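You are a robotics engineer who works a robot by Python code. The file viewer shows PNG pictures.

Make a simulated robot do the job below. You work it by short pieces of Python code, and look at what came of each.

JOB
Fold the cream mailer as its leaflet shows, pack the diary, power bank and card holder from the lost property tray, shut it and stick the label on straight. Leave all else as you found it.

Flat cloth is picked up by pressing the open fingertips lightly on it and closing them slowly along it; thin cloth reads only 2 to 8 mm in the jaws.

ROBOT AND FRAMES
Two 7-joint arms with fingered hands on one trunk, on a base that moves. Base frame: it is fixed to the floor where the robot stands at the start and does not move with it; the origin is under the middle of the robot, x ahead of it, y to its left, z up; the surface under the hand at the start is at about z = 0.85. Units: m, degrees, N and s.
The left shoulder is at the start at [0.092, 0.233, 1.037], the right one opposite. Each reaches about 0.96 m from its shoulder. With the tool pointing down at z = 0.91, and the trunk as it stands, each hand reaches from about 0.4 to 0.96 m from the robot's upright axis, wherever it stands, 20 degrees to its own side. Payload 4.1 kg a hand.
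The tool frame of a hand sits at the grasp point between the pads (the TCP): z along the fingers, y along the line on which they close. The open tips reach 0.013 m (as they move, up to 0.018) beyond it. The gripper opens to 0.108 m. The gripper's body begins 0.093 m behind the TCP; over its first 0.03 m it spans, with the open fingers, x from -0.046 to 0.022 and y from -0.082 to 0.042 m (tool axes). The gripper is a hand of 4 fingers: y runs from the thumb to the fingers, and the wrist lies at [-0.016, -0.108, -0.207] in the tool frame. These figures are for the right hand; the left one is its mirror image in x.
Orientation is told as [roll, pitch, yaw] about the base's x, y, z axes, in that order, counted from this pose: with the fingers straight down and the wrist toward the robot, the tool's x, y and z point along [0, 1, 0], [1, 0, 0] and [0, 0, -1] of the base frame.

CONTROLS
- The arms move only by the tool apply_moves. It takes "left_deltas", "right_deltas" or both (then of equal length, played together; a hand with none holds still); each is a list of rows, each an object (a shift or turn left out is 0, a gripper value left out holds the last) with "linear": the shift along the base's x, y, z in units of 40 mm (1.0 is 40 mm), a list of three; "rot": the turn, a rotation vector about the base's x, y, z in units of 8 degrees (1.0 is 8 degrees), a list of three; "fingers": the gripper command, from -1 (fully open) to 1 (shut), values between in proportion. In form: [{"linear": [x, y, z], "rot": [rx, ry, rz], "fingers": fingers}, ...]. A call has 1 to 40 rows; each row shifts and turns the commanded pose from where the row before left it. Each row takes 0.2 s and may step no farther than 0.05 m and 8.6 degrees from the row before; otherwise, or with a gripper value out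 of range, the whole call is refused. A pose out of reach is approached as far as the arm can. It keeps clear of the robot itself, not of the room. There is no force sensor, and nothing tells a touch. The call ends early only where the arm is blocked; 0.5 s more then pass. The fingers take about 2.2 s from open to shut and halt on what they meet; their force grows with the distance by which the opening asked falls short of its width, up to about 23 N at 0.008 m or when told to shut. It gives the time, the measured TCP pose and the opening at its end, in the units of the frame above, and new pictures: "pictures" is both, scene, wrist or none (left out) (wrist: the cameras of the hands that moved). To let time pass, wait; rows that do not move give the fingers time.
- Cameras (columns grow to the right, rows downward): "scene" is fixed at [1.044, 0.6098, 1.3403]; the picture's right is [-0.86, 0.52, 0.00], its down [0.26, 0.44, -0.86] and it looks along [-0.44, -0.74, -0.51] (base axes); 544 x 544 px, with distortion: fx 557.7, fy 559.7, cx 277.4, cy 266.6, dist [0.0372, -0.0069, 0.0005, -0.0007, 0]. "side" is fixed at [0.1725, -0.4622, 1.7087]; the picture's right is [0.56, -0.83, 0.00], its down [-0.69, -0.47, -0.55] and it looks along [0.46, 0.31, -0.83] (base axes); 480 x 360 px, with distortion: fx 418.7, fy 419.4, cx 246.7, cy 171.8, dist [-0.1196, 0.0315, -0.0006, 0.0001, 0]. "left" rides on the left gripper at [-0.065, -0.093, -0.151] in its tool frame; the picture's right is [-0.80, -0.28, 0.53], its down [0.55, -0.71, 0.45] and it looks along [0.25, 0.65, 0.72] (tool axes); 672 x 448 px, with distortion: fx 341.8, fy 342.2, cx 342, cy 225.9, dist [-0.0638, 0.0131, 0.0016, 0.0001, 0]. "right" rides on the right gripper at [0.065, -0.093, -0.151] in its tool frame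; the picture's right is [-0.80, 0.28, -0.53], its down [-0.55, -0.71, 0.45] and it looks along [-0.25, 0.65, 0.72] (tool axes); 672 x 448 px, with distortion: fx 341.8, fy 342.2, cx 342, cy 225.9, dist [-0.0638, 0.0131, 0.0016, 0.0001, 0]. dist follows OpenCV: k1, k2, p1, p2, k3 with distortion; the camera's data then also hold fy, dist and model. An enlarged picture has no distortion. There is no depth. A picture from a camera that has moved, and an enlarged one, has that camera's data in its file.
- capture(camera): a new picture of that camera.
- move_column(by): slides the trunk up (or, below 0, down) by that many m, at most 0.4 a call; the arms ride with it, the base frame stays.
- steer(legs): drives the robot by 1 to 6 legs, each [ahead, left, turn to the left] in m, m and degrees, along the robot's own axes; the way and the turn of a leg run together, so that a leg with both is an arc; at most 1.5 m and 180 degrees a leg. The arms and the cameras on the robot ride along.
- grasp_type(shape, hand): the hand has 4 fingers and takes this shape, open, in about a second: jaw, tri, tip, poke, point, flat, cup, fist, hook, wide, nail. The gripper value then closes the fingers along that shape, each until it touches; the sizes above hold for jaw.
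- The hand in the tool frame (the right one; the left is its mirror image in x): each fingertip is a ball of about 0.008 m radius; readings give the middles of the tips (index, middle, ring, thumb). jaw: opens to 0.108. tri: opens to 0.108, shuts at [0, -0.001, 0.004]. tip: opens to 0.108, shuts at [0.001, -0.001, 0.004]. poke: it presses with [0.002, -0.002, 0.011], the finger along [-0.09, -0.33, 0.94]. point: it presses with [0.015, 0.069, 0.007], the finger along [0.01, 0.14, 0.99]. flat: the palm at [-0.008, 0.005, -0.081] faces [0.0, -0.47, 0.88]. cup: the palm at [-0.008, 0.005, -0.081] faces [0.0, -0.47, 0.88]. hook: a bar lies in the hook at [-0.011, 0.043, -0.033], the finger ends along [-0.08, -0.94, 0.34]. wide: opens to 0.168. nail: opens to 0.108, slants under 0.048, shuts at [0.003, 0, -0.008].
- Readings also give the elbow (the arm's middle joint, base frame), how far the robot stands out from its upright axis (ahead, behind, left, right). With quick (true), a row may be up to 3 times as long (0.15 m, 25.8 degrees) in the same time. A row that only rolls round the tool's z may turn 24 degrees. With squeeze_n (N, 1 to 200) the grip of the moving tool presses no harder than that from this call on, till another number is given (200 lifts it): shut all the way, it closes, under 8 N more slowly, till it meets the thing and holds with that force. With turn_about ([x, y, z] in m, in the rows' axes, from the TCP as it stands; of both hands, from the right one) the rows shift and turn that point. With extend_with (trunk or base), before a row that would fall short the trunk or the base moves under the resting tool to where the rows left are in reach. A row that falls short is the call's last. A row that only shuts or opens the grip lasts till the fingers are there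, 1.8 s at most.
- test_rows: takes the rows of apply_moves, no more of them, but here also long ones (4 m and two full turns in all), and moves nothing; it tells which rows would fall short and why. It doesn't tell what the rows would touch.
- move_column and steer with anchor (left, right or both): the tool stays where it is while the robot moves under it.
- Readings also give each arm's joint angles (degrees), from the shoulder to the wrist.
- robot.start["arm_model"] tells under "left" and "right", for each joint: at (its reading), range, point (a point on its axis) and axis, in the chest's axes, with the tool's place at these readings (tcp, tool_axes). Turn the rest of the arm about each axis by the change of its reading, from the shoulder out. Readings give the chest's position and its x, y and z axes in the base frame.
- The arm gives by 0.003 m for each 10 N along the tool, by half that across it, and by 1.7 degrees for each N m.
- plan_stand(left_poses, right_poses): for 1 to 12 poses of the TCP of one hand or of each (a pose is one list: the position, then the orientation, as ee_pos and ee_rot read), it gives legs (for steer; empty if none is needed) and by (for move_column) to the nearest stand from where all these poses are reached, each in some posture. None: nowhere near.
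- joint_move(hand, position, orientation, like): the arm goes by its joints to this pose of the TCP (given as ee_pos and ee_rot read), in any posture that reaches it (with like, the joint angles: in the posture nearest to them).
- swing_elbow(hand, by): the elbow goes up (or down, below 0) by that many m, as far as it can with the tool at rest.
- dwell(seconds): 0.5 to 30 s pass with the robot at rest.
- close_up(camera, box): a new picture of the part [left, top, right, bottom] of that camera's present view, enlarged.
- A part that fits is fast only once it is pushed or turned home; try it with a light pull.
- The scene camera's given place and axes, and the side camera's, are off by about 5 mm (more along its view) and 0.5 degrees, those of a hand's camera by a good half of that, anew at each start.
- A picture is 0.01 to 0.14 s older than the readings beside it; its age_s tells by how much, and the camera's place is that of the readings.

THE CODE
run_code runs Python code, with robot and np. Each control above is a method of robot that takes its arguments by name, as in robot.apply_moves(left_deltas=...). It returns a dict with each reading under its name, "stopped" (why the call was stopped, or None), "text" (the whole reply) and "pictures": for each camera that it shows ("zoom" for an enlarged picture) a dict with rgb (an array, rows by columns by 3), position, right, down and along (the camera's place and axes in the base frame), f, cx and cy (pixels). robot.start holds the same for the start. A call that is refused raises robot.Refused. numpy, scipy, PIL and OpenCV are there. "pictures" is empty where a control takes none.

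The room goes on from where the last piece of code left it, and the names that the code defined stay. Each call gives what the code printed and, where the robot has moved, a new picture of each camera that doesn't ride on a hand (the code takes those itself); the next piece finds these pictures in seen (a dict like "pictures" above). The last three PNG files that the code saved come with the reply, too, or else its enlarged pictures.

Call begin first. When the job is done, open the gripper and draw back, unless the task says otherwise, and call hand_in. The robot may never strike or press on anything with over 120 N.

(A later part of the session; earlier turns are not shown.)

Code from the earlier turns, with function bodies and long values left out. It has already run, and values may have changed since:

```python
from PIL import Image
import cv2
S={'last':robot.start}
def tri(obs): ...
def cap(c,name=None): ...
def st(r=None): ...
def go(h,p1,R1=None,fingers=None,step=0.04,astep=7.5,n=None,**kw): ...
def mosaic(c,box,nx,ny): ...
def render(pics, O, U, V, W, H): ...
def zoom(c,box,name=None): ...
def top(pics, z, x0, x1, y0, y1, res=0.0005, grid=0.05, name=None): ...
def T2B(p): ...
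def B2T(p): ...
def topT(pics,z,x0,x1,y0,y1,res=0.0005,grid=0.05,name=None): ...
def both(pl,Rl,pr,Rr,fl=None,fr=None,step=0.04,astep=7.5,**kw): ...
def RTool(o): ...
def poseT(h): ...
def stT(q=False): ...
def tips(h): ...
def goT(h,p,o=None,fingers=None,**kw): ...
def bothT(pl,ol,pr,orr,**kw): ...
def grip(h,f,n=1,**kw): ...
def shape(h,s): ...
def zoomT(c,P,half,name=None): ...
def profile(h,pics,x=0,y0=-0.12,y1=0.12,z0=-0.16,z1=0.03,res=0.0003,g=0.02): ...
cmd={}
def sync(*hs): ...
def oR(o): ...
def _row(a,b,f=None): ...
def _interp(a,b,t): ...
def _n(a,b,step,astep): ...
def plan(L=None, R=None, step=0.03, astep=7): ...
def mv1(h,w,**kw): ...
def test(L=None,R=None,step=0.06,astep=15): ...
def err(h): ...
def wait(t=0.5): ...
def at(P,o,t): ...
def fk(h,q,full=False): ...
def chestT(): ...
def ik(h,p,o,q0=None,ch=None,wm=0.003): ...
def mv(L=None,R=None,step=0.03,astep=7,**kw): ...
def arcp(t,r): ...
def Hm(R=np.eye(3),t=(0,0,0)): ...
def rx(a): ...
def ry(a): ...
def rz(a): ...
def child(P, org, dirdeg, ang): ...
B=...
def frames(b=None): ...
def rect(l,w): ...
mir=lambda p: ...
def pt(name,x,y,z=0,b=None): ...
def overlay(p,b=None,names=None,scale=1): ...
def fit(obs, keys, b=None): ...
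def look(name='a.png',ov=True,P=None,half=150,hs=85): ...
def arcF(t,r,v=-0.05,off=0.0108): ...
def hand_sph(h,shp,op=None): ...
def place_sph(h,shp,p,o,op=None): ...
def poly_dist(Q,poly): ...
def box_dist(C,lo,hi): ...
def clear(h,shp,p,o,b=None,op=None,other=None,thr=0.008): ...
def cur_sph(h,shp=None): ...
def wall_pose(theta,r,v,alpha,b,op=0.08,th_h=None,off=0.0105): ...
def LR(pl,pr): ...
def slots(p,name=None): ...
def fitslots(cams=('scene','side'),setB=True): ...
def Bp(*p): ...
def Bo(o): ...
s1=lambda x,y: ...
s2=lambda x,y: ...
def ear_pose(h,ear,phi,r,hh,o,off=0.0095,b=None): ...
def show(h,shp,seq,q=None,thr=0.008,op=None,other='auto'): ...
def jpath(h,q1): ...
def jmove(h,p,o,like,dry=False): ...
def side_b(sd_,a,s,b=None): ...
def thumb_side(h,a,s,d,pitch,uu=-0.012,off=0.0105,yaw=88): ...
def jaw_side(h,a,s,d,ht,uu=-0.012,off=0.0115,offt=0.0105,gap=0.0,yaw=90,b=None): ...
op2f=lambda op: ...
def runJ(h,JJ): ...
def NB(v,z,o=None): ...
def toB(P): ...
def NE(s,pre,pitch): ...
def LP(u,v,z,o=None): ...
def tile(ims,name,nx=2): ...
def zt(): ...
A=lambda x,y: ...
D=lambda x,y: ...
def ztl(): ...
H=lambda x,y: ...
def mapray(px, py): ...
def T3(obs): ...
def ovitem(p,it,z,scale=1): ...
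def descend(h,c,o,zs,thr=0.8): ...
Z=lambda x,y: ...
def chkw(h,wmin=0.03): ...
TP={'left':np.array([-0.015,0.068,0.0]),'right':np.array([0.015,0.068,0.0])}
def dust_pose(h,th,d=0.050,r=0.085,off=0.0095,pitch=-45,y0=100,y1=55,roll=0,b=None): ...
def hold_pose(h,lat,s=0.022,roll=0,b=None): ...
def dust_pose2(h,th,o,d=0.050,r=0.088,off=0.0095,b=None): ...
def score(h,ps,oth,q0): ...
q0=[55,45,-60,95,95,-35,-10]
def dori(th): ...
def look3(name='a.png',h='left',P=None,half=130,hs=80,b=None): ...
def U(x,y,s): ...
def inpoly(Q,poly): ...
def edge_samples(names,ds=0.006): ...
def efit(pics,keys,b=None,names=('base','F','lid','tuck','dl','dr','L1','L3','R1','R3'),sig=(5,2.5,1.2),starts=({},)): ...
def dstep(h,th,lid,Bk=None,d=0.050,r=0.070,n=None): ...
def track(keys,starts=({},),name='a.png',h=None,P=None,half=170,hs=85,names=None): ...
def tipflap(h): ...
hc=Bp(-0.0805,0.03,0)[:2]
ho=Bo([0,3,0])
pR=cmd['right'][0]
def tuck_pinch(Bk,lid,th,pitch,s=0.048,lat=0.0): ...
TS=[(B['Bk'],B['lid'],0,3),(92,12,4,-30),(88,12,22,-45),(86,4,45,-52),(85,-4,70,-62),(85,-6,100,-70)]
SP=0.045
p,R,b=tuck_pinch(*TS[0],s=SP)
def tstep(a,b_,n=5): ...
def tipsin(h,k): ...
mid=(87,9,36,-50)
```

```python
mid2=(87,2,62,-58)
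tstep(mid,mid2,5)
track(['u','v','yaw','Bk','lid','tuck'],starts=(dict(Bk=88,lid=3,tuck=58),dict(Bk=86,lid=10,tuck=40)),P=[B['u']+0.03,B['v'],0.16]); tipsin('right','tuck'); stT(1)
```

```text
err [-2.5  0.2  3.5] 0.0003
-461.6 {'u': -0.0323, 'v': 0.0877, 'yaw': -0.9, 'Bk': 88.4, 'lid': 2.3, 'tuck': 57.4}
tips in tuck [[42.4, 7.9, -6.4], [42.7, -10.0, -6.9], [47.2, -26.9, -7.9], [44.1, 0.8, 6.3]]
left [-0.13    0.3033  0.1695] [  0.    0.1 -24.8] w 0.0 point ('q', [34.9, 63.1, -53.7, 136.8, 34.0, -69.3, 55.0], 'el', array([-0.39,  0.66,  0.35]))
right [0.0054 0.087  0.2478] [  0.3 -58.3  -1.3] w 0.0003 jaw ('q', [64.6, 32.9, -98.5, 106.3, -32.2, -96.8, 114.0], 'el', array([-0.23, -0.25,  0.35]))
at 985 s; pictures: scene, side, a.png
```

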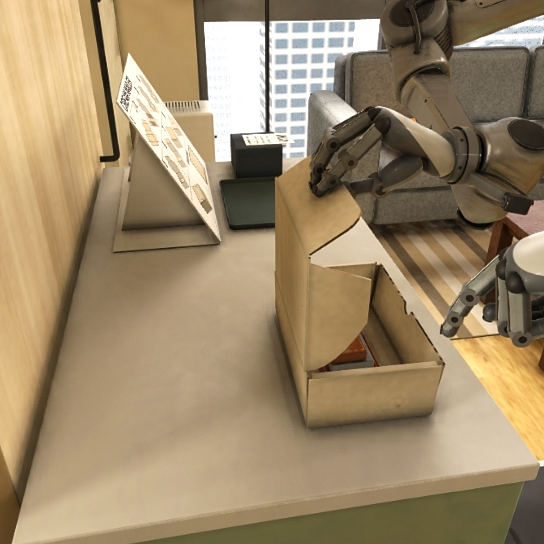

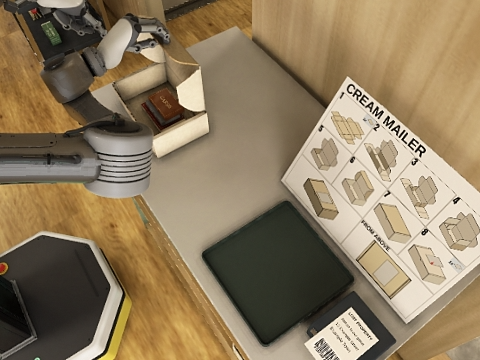

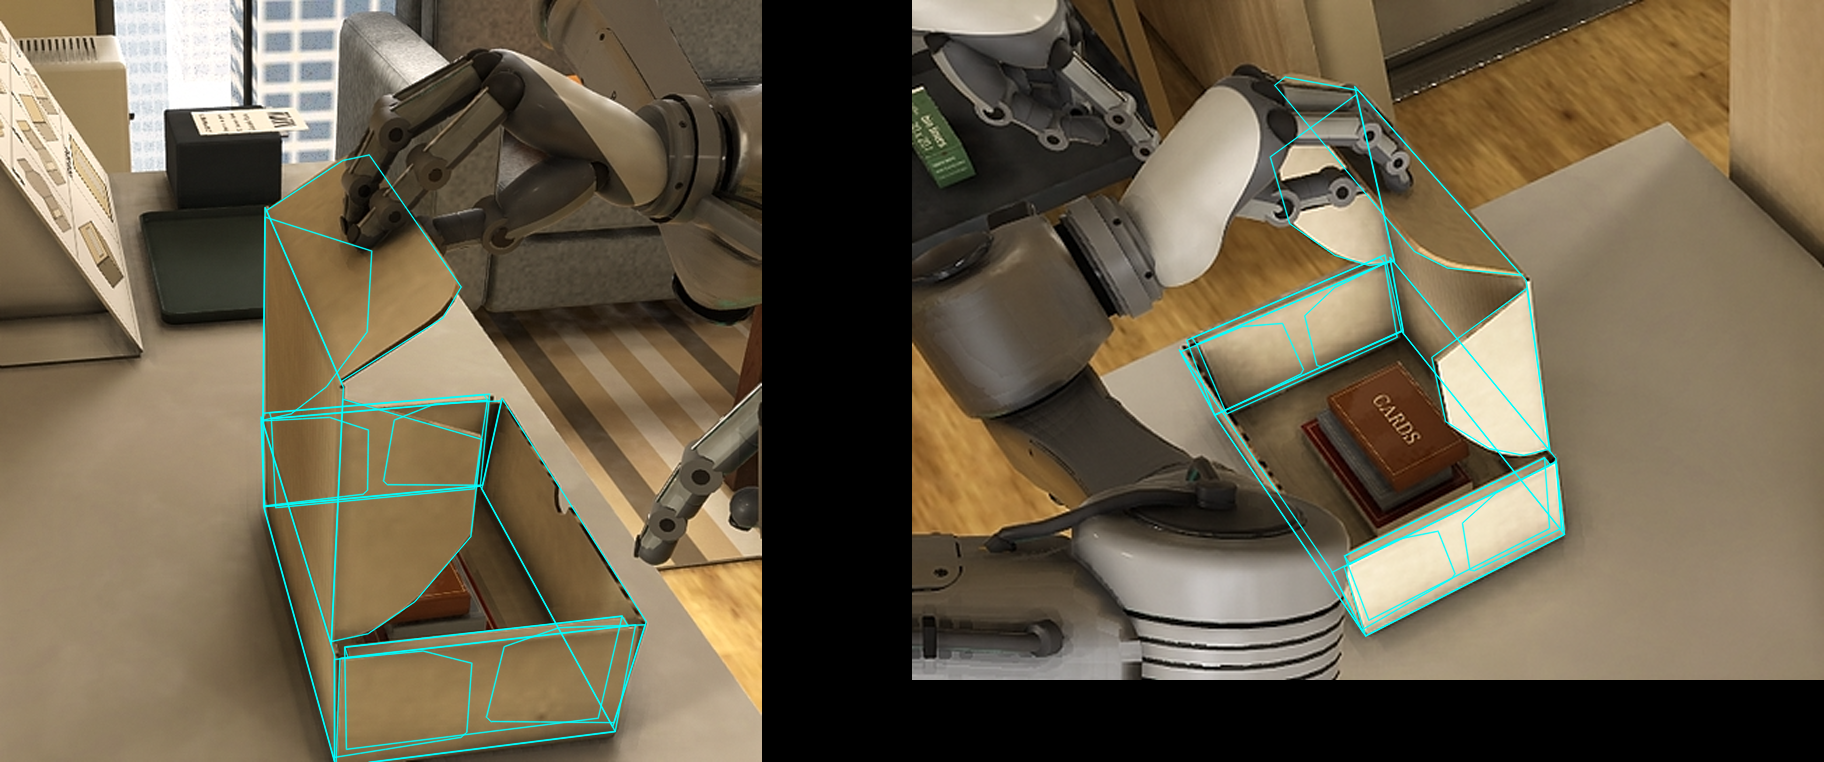

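```python
end=(87,-4,103,-70)
test(None,[tuck_pinch(*end,s=SP)[:2]])
grip('right',1,1,squeeze_n=10)
tstep(mid2,end,6)
track(['u','v','yaw','Bk','lid','tuck'],starts=(dict(Bk=87,lid=-3,tuck=98),),P=[B['u']+0.03,B['v'],0.16]); tipsin('right','tuck'); stT(1)
```

```text
1 rows: every row is in reach
right fingertips at the last pose, as now bent (base frame): [[0.717, 0.136, 1.067], [0.71, 0.119, 1.069], [0.699, 0.105, 1.07], [0.709, 0.131, 1.056]]
err [-2.8 -0.6  2.4] 0.0003
-490.3 {'u': -0.0322, 'v': 0.0876, 'yaw': -1.1, 'Bk': 85.6, 'lid': -1.1, 'tuck': 97.7}
tips in tuck [[42.1, 8.4, -2.7], [42.9, -10.5, -4.1], [46.0, -29.2, -5.5], [49.9, 0.1, 11.2]]
left [-0.1299  0.3028  0.1695] [  0.    0.1 -24.8] w 0.0 point ('q', [34.8, 63.1, -53.7, 136.8, 33.9, -69.3, 54.9], 'el', array([-0.39,  0.66,  0.35]))
right [0.015  0.0863 0.2185] [  0.7 -70.4  -1.5] w 0.0003 jaw ('q', [61.9, 28.7, -103.3, 93.0, -44.6, -98.8, 122.1], 'el', array([-0.24, -0.23,  0.33]))
at 988 s; pictures: scene, side, a.png
```

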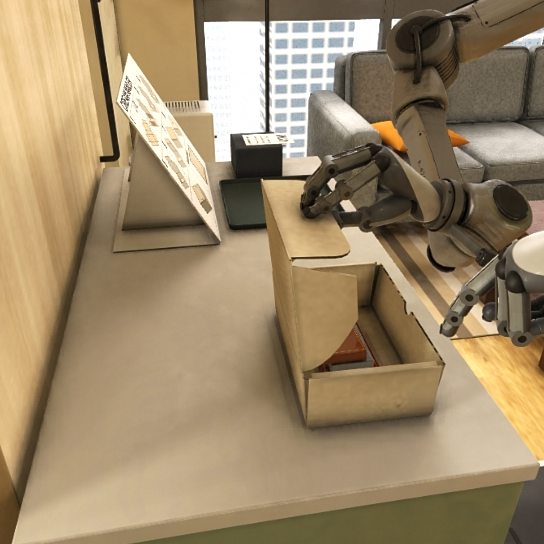

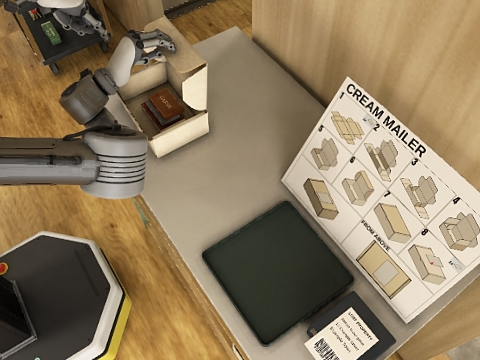

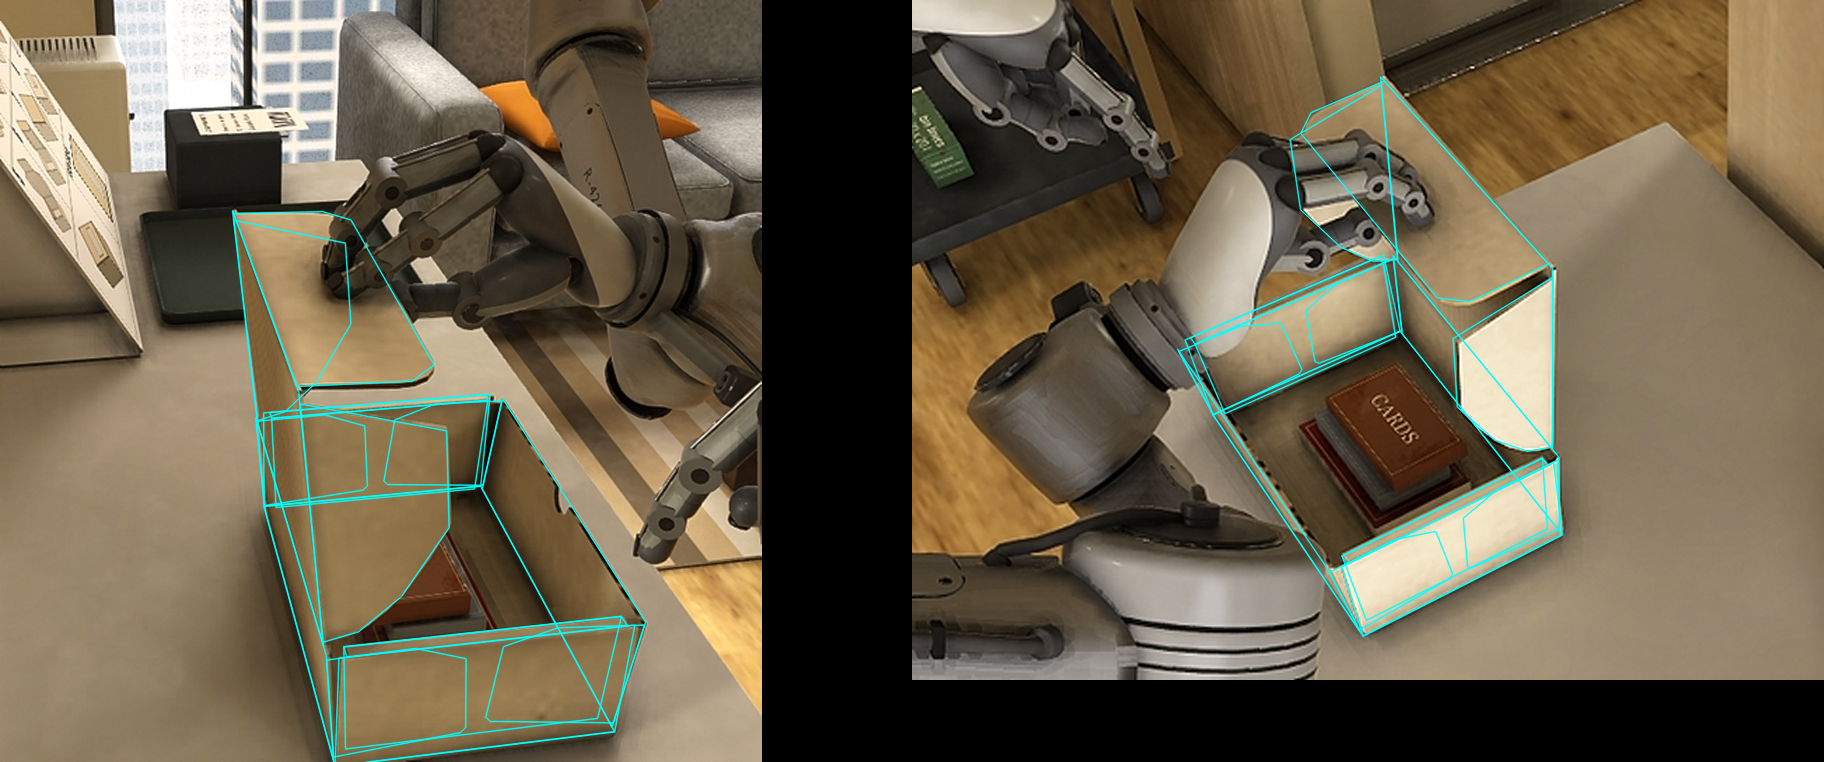

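```python
back=(87,0,63,-58)
tstep(end,back,5)
grip('right',op2f(0.04),2); wait()
p,R=cmd['right']
mv(R=[(p+R@np.array([0,0,-0.06]),R)],step=0.015)
mv(R=[([-0.08,-0.03,0.31],[0,-10,5])],step=0.03); wait()
track(['u','v','yaw','Bk','lid','tuck','dl','dr','F'],starts=(dict(Bk=87,lid=0,tuck=58),),P=[B['u']+0.03,B['v'],0.14]); stT(1)
```

```text
err [-1.1  0.4  0.2] 0.0003
-489.2 {'u': -0.0315, 'v': 0.0887, 'yaw': -0.8, 'Bk': 85.6, 'lid': 2.7, 'tuck': 52.7, 'dl': 85.2, 'dr': 88.9, 'F': 83.9}
left [-0.1301  0.3019  0.1703] [  0.    0.1 -24.8] w 0.0 point ('q', [34.8, 63.1, -53.7, 136.9, 33.8, -69.3, 55.0], 'el', array([-0.4 ,  0.66,  0.35]))
right [-0.0791 -0.0304  0.3095] [ 0.1 -9.9  4.9] w 0.0402 jaw ('q', [72.1, 63.0, -75.5, 139.5, 35.0, -82.4, 92.5], 'el', array([-0.29, -0.39,  0.49]))
at 996 s; pictures: scene, side, a.png
```

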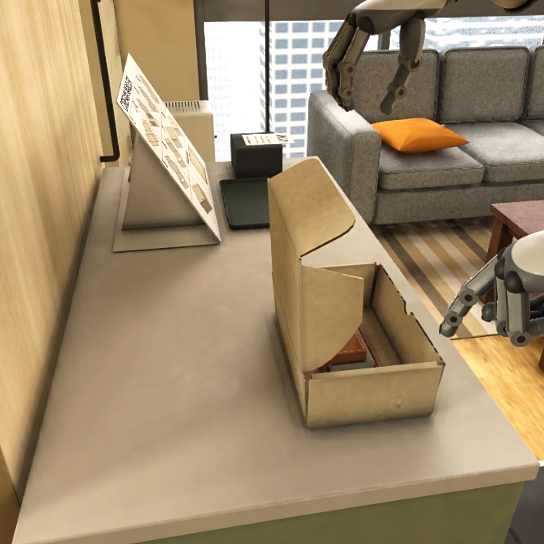

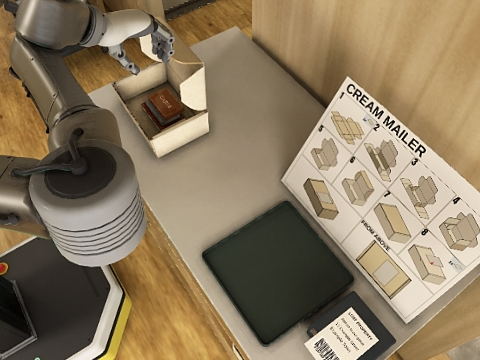

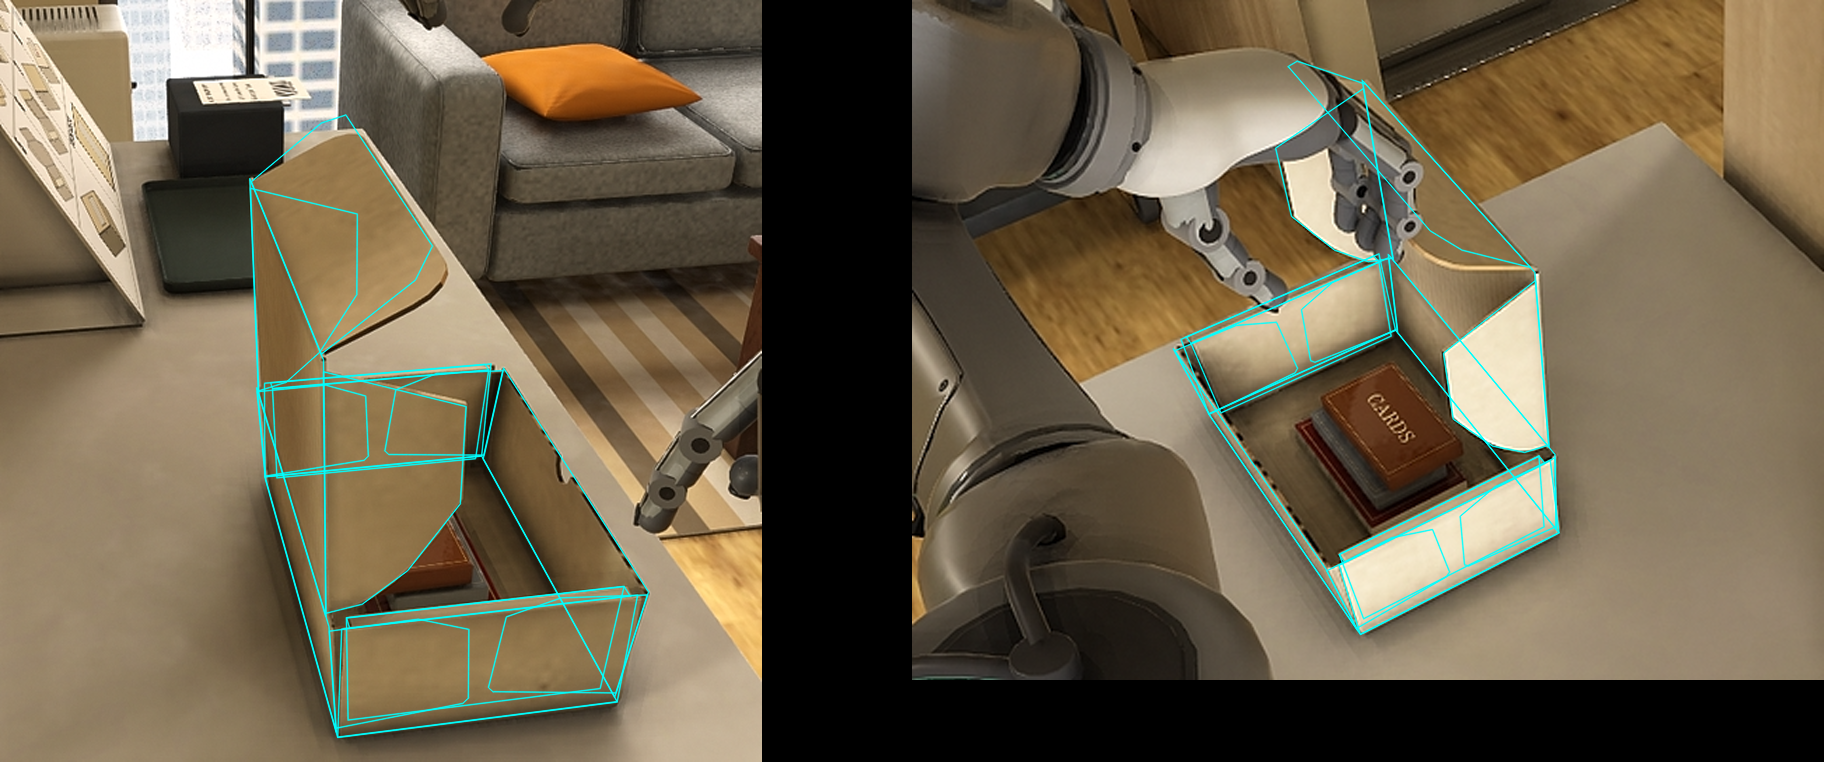

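```python
B.update(tuck=63,dl=87.5)
out=[]
for lat in (0.07,0.085):
  P=pt('Bk',0.036,lat,-0.0095)
  for ro in (-60,-45,-30,-15,0):
    for pi in (-20,0,15,30):
        for ya in (-110,-90,-75,-60,-45):
            R=Bo([ro,pi,ya]); p=at(P,R,TP['left'])
            c=clear('left','point',p,R,B,None,None,0.03)
            c2={k:v for k,v in c.items() if k.split(':')[1] not in('iT','i2')}
            m=min(c2.values()) if c2 else 30; i2=min([v for k,v in c.items() if k.endswith('i2')] or [30])
            if m>=3 and i2>=0:
                q,e,mg=ik('left',p,R,q0)
                if e<0.001 and mg>10: out.append((lat,ro,pi,ya,m,i2,min(c2,key=c2.get),int(mg)))
print(sorted(out,key=lambda x:-x[4])[:30])
A,lab=hand_sph('right','jaw',0.064); print({l:A[lab==l][0].round(4).tolist() for l in ('tT','iT','mT','rT')})
```

```text
[]
{'tT': [-0.0037, -0.0398, 0.0024, 0.008], 'iT': [0.009, 0.0388, 0.004, 0.008], 'mT': [-0.009, 0.04, 0.004, 0.008], 'rT': [-0.027, 0.0394, 0.0, 0.008]}
at 996 s; pictures: none, as the robot has not moved
```

```python
out=[]
for lat,hz in ((0.07,0.036),(0.09,0.036),(0.09,0.055)):
  P=pt('Bk',hz,lat,-0.0095)
  for ro in (-75,-60,-45,-30,-15,0):
    for pi in (-40,-20,0,15,30,45):
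        for ya in (-110,-90,-75,-60,-45,-30):
            R=Bo([ro,pi,ya]); p=at(P,R,TP['left'])
            c=clear('left','point',p,R,B,None,None,0.03)
            c2={k:v for k,v in c.items() if k.split(':')[1] not in('iT','i2')}
            m=min(c2.values()) if c2 else 30; i2=min([v for k,v in c.items() if k.endswith('i2')] or [30])
            if m>=1 and i2>=-1:
                q,e,mg=ik('left',p,R,q0)
                out.append((lat,hz,ro,pi,ya,m,i2,min(c2,key=c2.get),round(e,3),int(mg)))
print(len(out)); 
for x in sorted(out,key=lambda x:(x[8],-x[5]))[:30]: print(x)
print(chestT())
```

```text
308
(0.09, 0.055, -30, 15, -60, 7, 2, 'Bk:tT', np.float64(0.0), 36)
(0.09, 0.055, -60, 45, -30, 6, 2, 'Bk:tT', np.float64(0.0), 31)
(0.09, 0.055, -45, 30, -45, 6, 3, 'lid:tT', np.float64(0.0), 30)
(0.09, 0.055, -30, 0, -60, 5, 1, 'Bk:tT', np.float64(0.0), 39)
(0.09, 0.055, -15, 15, -75, 5, 1, 'lid:i1', np.float64(0.0), 39)
(0.09, 0.036, -45, -20, -45, 4, 1, 'Bk:i1', np.float64(0.0), 27)
(0.09, 0.036, -30, 0, -60, 4, 1, 'Bk:tT', np.float64(0.0), 39)
(0.09, 0.055, -45, -20, -45, 4, 1, 'Bk:i1', np.float64(0.0), 38)
(0.09, 0.055, -30, -20, -60, 4, 1, 'Bk:i1', np.float64(0.0), 31)
(0.09, 0.055, -15, 0, -75, 4, 0, 'lid:i1', np.float64(0.0), 41)
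(0.09, 0.055, -15, 30, -75, 4, 1, 'lid:t2', np.float64(0.0), 33)
(0.09, 0.036, -15, 0, -75, 3, 0, 'Bk:i1', np.float64(0.0), 41)
(0.09, 0.036, -15, 30, -75, 3, 1, 'lid:t2', np.float64(0.0), 30)
(0.09, 0.055, -75, 45, -30, 3, 2, 'Bk:tT', np.float64(0.0), 33)
(0.09, 0.055, -45, 0, -45, 3, 1, 'L1:tT', np.float64(0.0), 41)
(0.09, 0.055, -45, 15, -45, 3, 2, 'Bk:tT', np.float64(0.0), 38)
(0.09, 0.055, -45, 30, -30, 3, 2, 'lid:tT', np.float64(0.0), 43)
(0.09, 0.055, -45, 45, -30, 3, 3, 'lid:t2', np.float64(0.0), 31)
(0.09, 0.055, -30, 15, -45, 3, 1, 'Bk:tT', np.float64(0.0), 48)
(0.09, 0.036, -45, 0, -45, 2, 1, 'L1:tT', np.float64(0.0), 41)
(0.09, 0.036, -45, 15, -45, 2, 2, 'Bk:tT', np.float64(0.0), 38)
(0.09, 0.036, -30, 15, -60, 2, 2, 'Bk:tT', np.float64(0.0), 35)
(0.09, 0.036, -15, 15, -75, 2, 1, 'Bk:t2', np.float64(0.0), 40)
(0.09, 0.055, -75, 0, -30, 2, 1, 'L1:tT', np.float64(0.0), 34)
(0.09, 0.055, -75, 15, -30, 2, 2, 'L1:tT', np.float64(0.0), 39)
(0.09, 0.055, -60, -20, -30, 2, 0, 'L1:tT', np.float64(0.0), 40)
(0.09, 0.055, -15, -20, -75, 2, 0, 'Bk:i1', np.float64(0.0), 26)
(0.09, 0.055, -15, 0, -60, 2, 0, 'Bk:tT', np.float64(0.0), 53)
(0.09, 0.036, -75, 15, -30, 1, 2, 'L1:tT', np.float64(0.0), 38)
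(0.09, 0.036, -75, 45, -30, 1, 2, 'Bk:tT', np.float64(0.0), 33)
(array([-0.6527,  0.1083,  0.48  ]), array([[ 0.9999,  0.0068,  0.0036],
       [-0.0068,  0.9999,  0.0002],
       [-0.0036, -0.0002,  1.    ]]))
at 996 s; pictures: none, as the robot has not moved
```

```python
TH=np.array([-0.0037,-0.0398,0.0024]); LAT=0.058
def close_pose(al,th,pitch=None,Bk=88,s=0.032,off=0.0095,b0=None):
    b=dict(b0 or B,Bk=Bk,lid=180-al-Bk,tuck=th)
    pitch=min(al-32.3,10) if pitch is None else pitch
    R=Bo([0,pitch,0])
    return at(pt('tuck',s,LAT,-off,b),R,TH),R,b
Rb=Bo([-30,15,-60]); Pb=pt('Bk',0.05,0.088,-0.0095); pb_=at(Pb,Rb,TP['left'])
oth=place_sph('left','point',pb_,Rb)
CS=[(91.7,50),(91.7,63),(88,85),(80,100),(65,102),(50,102),(40,102),(30,102),(24,102),(19,100)]
show('right','jaw',[close_pose(*x) for x in CS],op=0.064,other=oth,thr=0.012)
seqL=[(pb_+np.array(d),Rb,B) for d in ([-0.05,0.12,0.08],[0.012,0.07,0.03],[0.012,0.03,0.005],[0.008,0,0],[0,0,0])]
show('left','point',seqL,thr=0.012)
test([(s[0],s[1]) for s in seqL])
test(None,[([-0.04,0.12,0.31],[0,5,0])]+[close_pose(*x)[:2] for x in CS])
```

```text
0 [0.074 0.149 0.245] ik 0.0 44 {'tuck:tT': 0, 'tuck:t2': 4}
1 [0.068 0.149 0.24 ] ik 0.0 44 {'tuck:tT': 0, 'tuck:t2': 5}
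2 [0.051 0.149 0.227] ik 0.0 43 {'tuck:tT': 0, 'tuck:t2': 5}
3 [0.029 0.149 0.212] ik 0.0 43 {'tuck:tT': 0, 'tuck:t2': 4}
4 [-0.005  0.15   0.191] ik 0.0 41 {'tuck:tT': 0, 'tuck:t2': 3}
5 [-0.034  0.15   0.163] ik 0.0 39 {'tuck:tT': 0, 'tuck:t2': 2, 'lid:iT': 6, 'lid:mT': 7, 'lid:i2': 9, 'lid:rT': 10, 'lid:m2': 12}
6 [-0.048  0.151  0.142] ik 0.0 37 {'lid:iT': -3, 'lid:mT': -2, 'tuck:tT': 0, 'lid:i2': 1, 'lid:rT': 1, 'tuck:t2': 1, 'lid:m2': 3}
7 [-0.058  0.151  0.124] ik 0.0 30 {'lid:iT': -3, 'lid:mT': -2, 'tuck:tT': 0, 'lid:i2': 1, 'lid:rT': 1, 'tuck:t2': 1, 'lid:m2': 3}
8 [-0.062  0.151  0.113] ik 0.0 25 {'lid:iT': -3, 'lid:mT': -2, 'tuck:tT': 0, 'lid:i2': 1, 'lid:rT': 1, 'tuck:t2': 1, 'lid:m2': 3}
9 [-0.066  0.151  0.104] ik 0.0 23 {'lid:iT': -2, 'lid:mT': -2, 'tuck:tT': 0, 'lid:i2': 1, 'lid:rT': 1, 'tuck:t2': 2, 'lid:m2': 3}
0 [-0.013  0.361  0.141] ik 0.0 36 {}
1 [0.049 0.311 0.091] ik 0.0 30 {}
2 [0.049 0.271 0.066] ik 0.0 25 {'Bk:iT': 11, 'ebl:iT': 11}
3 [0.045 0.241 0.061] ik 0.0 30 {'Bk:iT': 8, 'Bk:tT': 10, 'Bk:i2': 10, 'Bk:t2': 10, 'ebl:tT': 12, 'lid:tT': 12, 'dl:tT': 12}
4 [0.037 0.241 0.061] ik 0.0 36 {'Bk:iT': 0, 'Bk:i2': 2, 'Bk:tT': 3, 'Bk:t2': 5, 'ebl:tT': 5, 'lid:tT': 6, 'dl:tT': 6}
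9 rows: every row is in reach
left fingertips at the last pose, as now bent (base frame): [[0.779, 0.199, 0.9], [0.822, 0.269, 0.958], [0.839, 0.274, 0.957], [0.793, 0.228, 0.931]]
15 rows: every row is in reach
right fingertips at the last pose, as now bent (base frame): [[0.68, 0.218, 0.955], [0.674, 0.2, 0.955], [0.667, 0.184, 0.959], [0.626, 0.228, 0.943]]
at 996 s; pictures: scene, side
```

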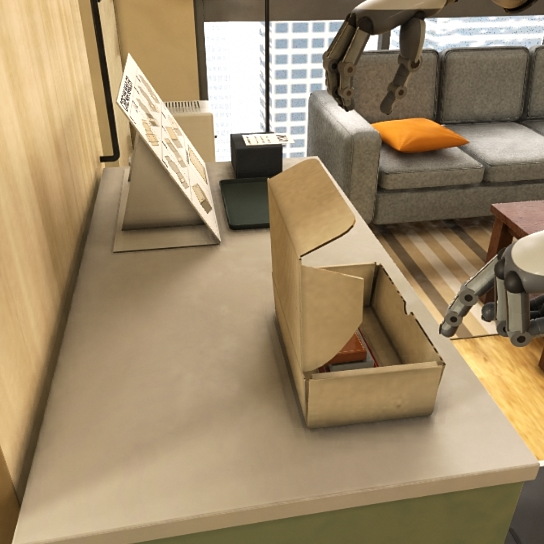

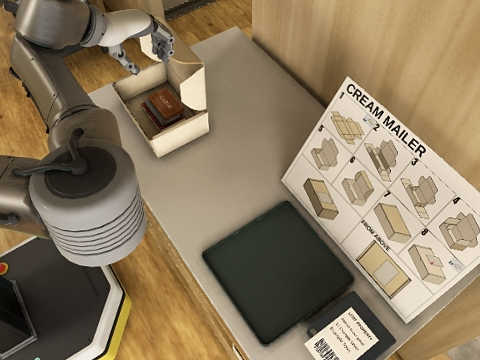

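```python
_cp=close_pose
def close_pose(al,th,pitch=None,**kw): return _cp(al,th,min(al-35,10) if pitch is None else pitch,**kw)
grip('right',op2f(0.064),1,squeeze_n=200)
mv(L=[(s[0],s[1]) for s in seqL[:3]],step=0.03); mv(L=[(s[0],s[1]) for s in seqL[3:]],step=0.008); wait(); print(err('left'))
p,R,b=close_pose(91.7,45,Bk=86)
mv(R=[([-0.04,0.12,0.32],[0,5,0]),(p+[0,0,0.05],R)],step=0.03); mv(R=[(p,R)],step=0.012); wait(); print(err('right'))
CST={'x':(91.7,45,86)}
def cstep(al,th,Bk=87,**kw):
    a=np.array(CST['x']);e=np.array([al,th,Bk]);n=int(max(abs(e-a)[0]/3,abs(e-a)[1]/7))+1
    W=[close_pose(x[0],x[1],Bk=x[2],**kw)[:2] for x in (a+(e-a)*t for t in np.linspace(0,1,n+1)[1:])]
    mv(R=W,step=0.008,astep=4); wait(); CST['x']=tuple(e); print('err',err('right'),err('left'),S['last']['right_width'])
cstep(90,65,86); cstep(85,90,87)
track(['u','v','yaw','Bk','lid','tuck'],starts=(dict(Bk=87,lid=8,tuck=88),dict(Bk=90,lid=15,tuck=72)),P=[B['u']+0.03,B['v'],0.13],h='left'); tipsin('right','tuck')
```

```text
[-0.2  1.1 -0.8]
[ 0.6  0.4 -0.6]
err [ 0.3 -0.5  0.1] [ 0.5  1.8 -0.2] 0.0641
err [-1.  -0.8 -0.4] [ 0.3  1.8 -0.2] 0.0641
-368.8 {'u': -0.0313, 'v': 0.0891, 'yaw': -0.6, 'Bk': 86.9, 'lid': 10.4, 'tuck': 85.1}
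tips in tuck [[-50.0, 69.4, 10.2], [-50.1, 49.5, 10.3], [-50.8, 32.1, 7.1], [27.9, 56.5, -7.9]]
at 1012 s; pictures: scene, side, a.png
```

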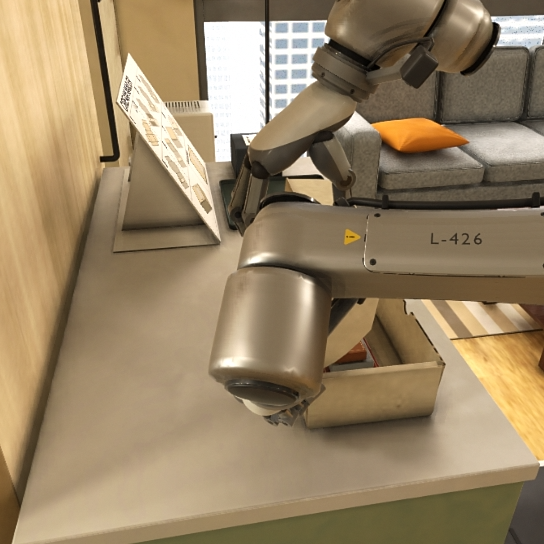

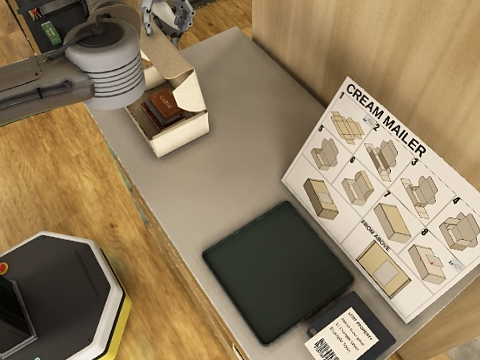

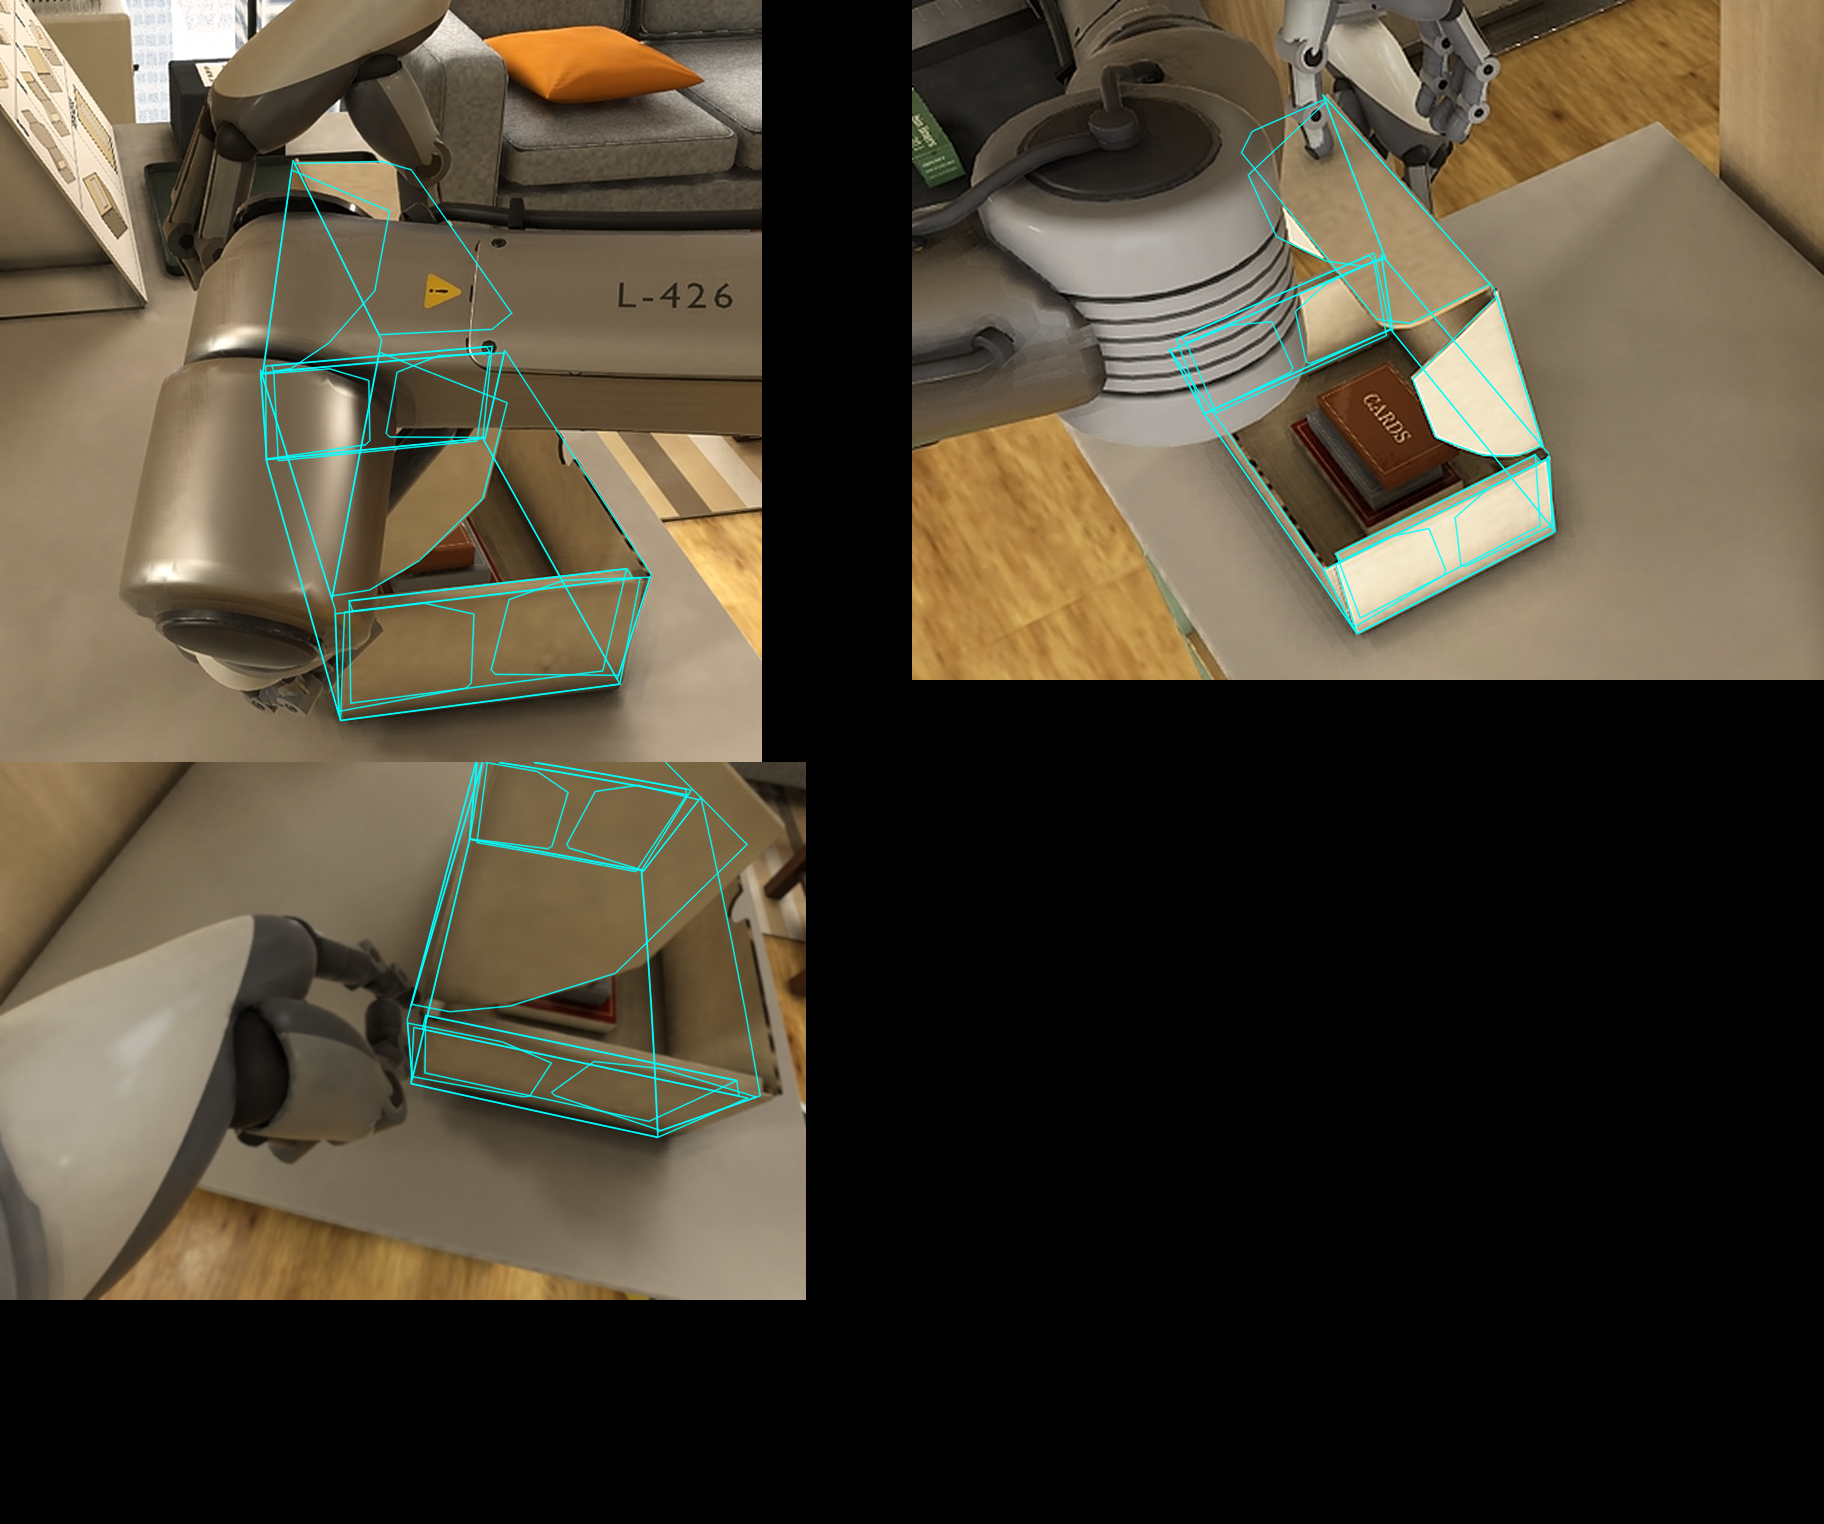

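```python
cstep(75,102,87); cstep(58,102,88)
track(['u','v','yaw','Bk','lid','tuck'],starts=(dict(Bk=88,lid=35,tuck=98),dict(Bk=90,lid=38,tuck=88)),P=[B['u']+0.0,B['v'],0.11],h='left'); tipsin('right','tuck'); tipsin('right','lid')
```

```text
err [-1.3 -0.   3.9] [0.  1.7 0.1] 0.0641
err [-2.5  0.1  2.1] [0.  1.7 0.2] 0.0639
-322.4 {'u': -0.0315, 'v': 0.0884, 'yaw': -0.9, 'Bk': 89.2, 'lid': 35.2, 'tuck': 100.8}
tips in tuck [[-19.1, 72.4, 55.1], [-19.3, 52.5, 55.4], [-22.2, 35.1, 53.8], [25.9, 58.1, -11.3]]
tips in lid [[95.4, 72.4, -29.0], [95.1, 52.5, -29.3], [97.3, 35.1, -31.9], [152.3, 58.1, 27.6]]
at 1016 s; pictures: scene, side, a.png
```

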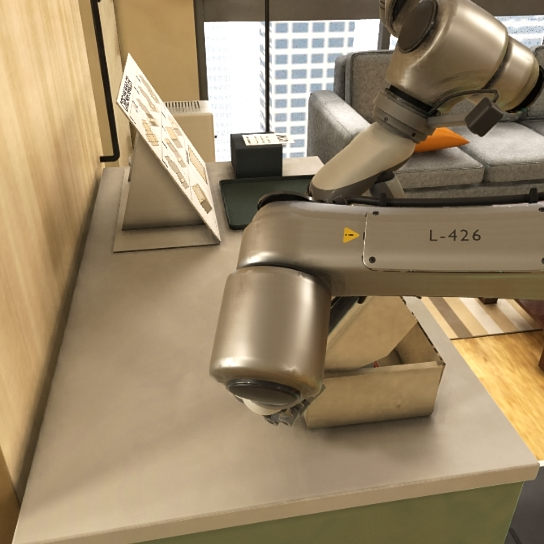

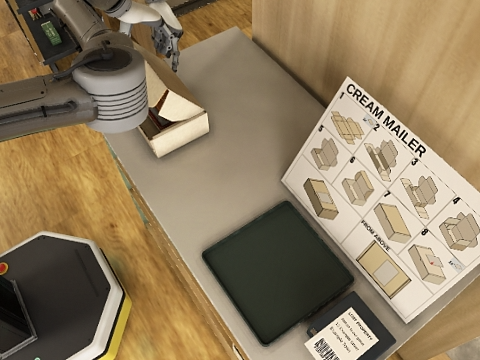

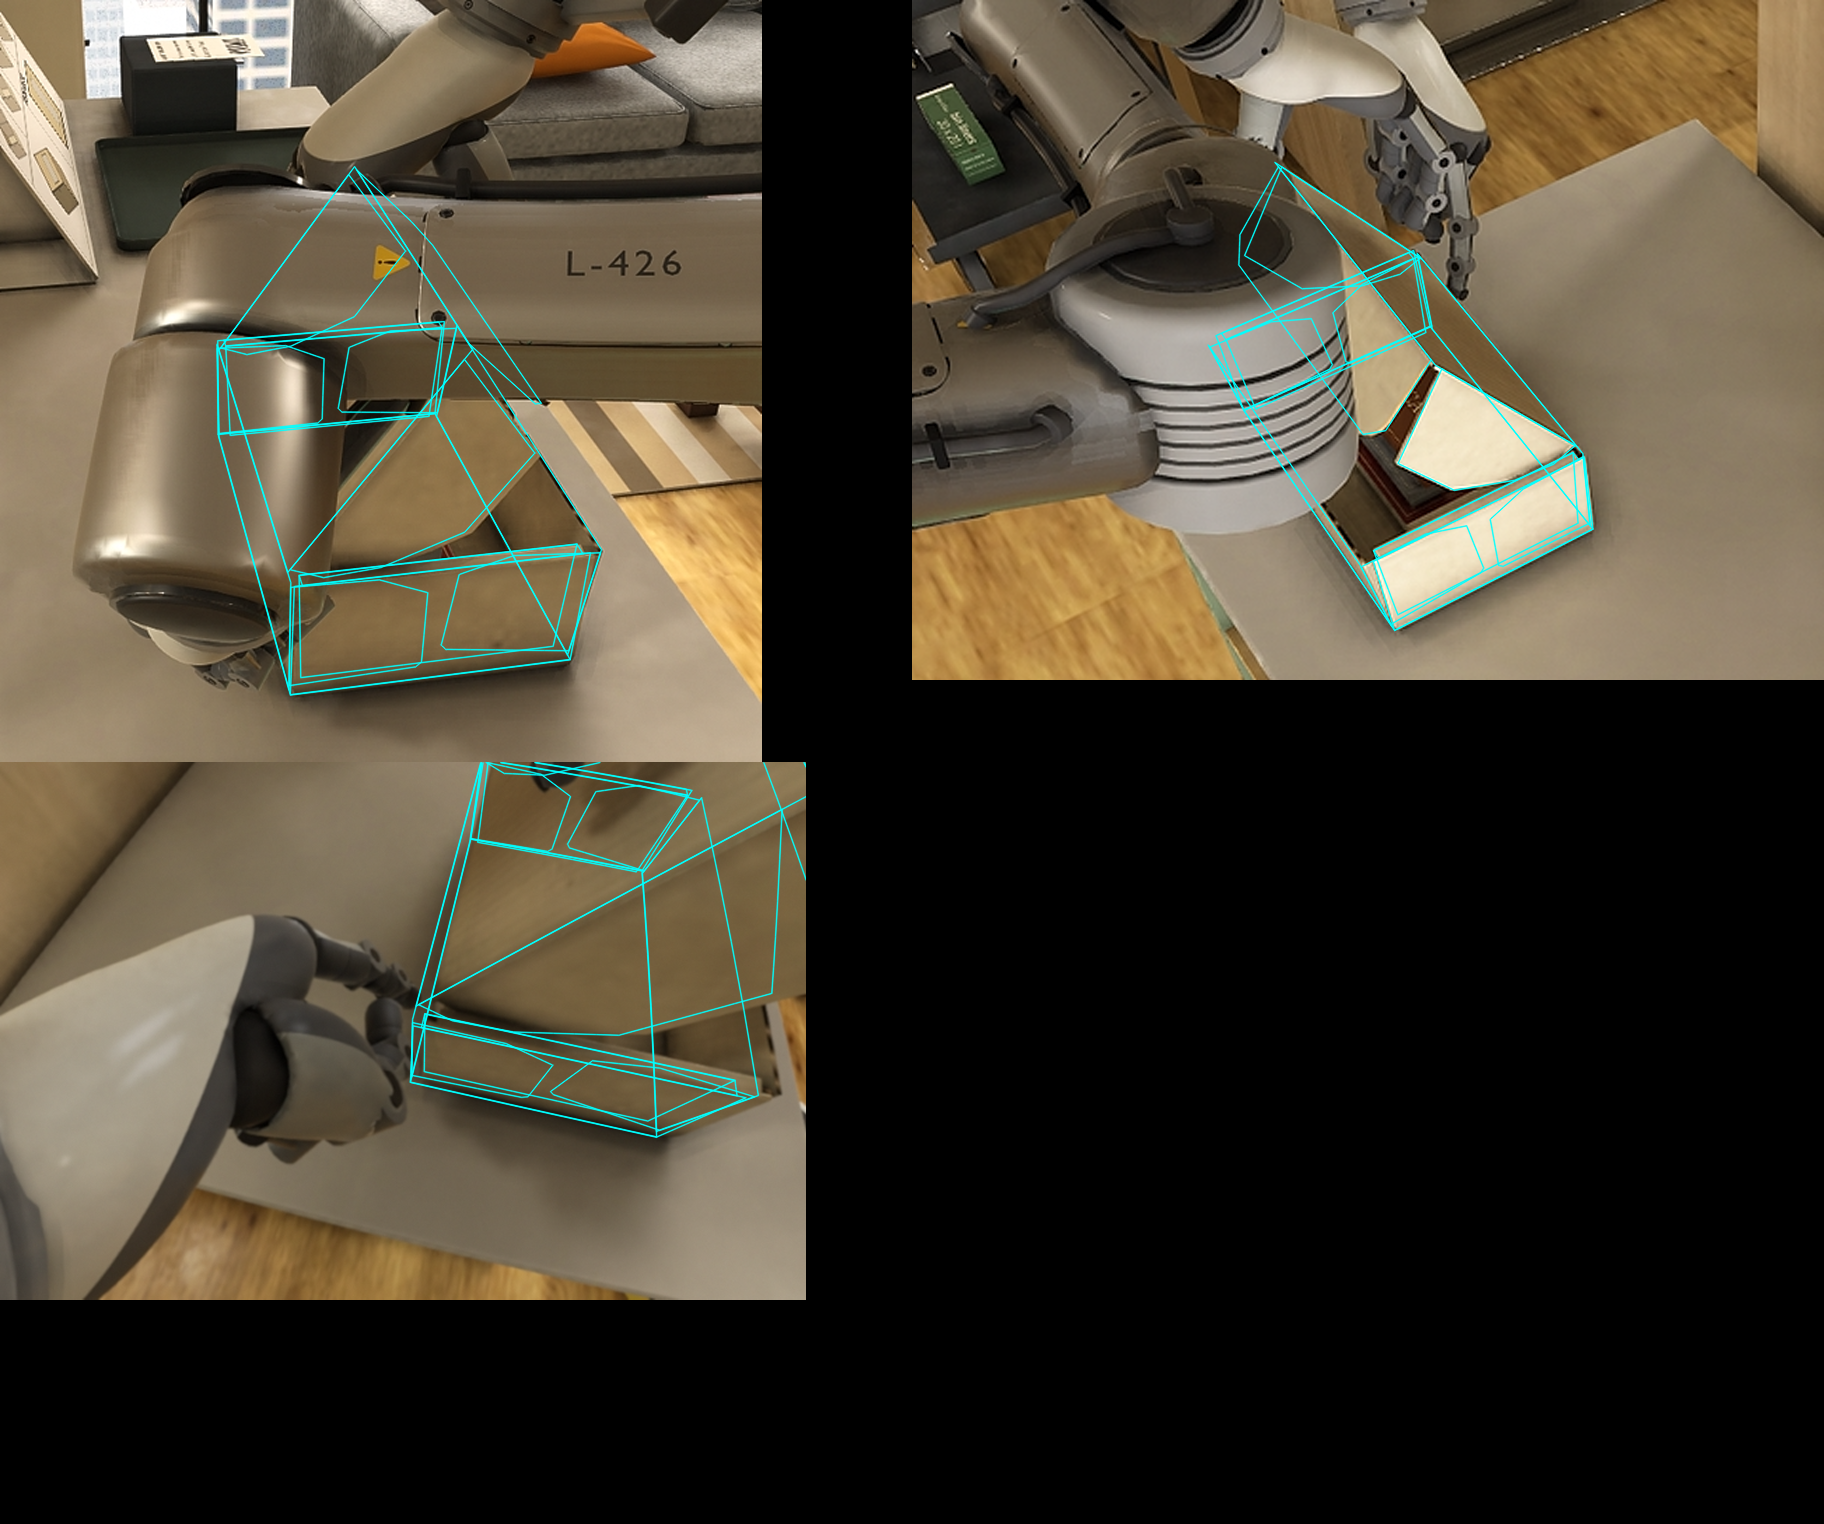

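```python
cstep(45,102,89); cstep(34,102,89)
track(['u','v','yaw','Bk','lid','tuck'],starts=(dict(Bk=89,lid=58,tuck=100),dict(Bk=92,lid=58,tuck=92)),P=[B['u']-0.02,B['v'],0.08],h='right'); tipsin('right','tuck'); tipsin('right','lid')
M=frames()['base']; print('tuck tip',((pt('tuck',0.066,0,0)-M[:3,3])@M[:3,:3]).round(4),'F top',((pt('F',0.073,0,0)-M[:3,3])@M[:3,:3]).round(4))
za=zoomT('scene',Bp(-0.04,0.1,0.08),70); Image.fromarray(cv2.resize(za['rgb'],None,fx=1.6,fy=1.6)).save('b.png')
```

```text
err [-1.3 -0.7  0.2] [ 0.5  1.8 -0.2] 0.0635
err [-1.6 -0.6 -1.1] [0.4 1.8 0. ] 0.0663
-266.2 {'u': -0.0242, 'v': 0.0881, 'yaw': -1.7, 'Bk': 92.0, 'lid': 56.6, 'tuck': 92.0}
tips in tuck [[-8.7, 70.8, 59.6], [-8.8, 50.9, 60.1], [-11.8, 33.5, 58.7], [30.4, 56.8, -9.7]]
tips in lid [[86.7, 70.8, -10.8], [86.3, 50.9, -10.9], [87.8, 33.5, -13.8], [154.7, 56.8, 30.7]]
tuck tip [-0.0835 -0.      0.0915] F top [-0.0838 -0.      0.0726]
at 1020 s; pictures: scene, side, a.png, b.png
```

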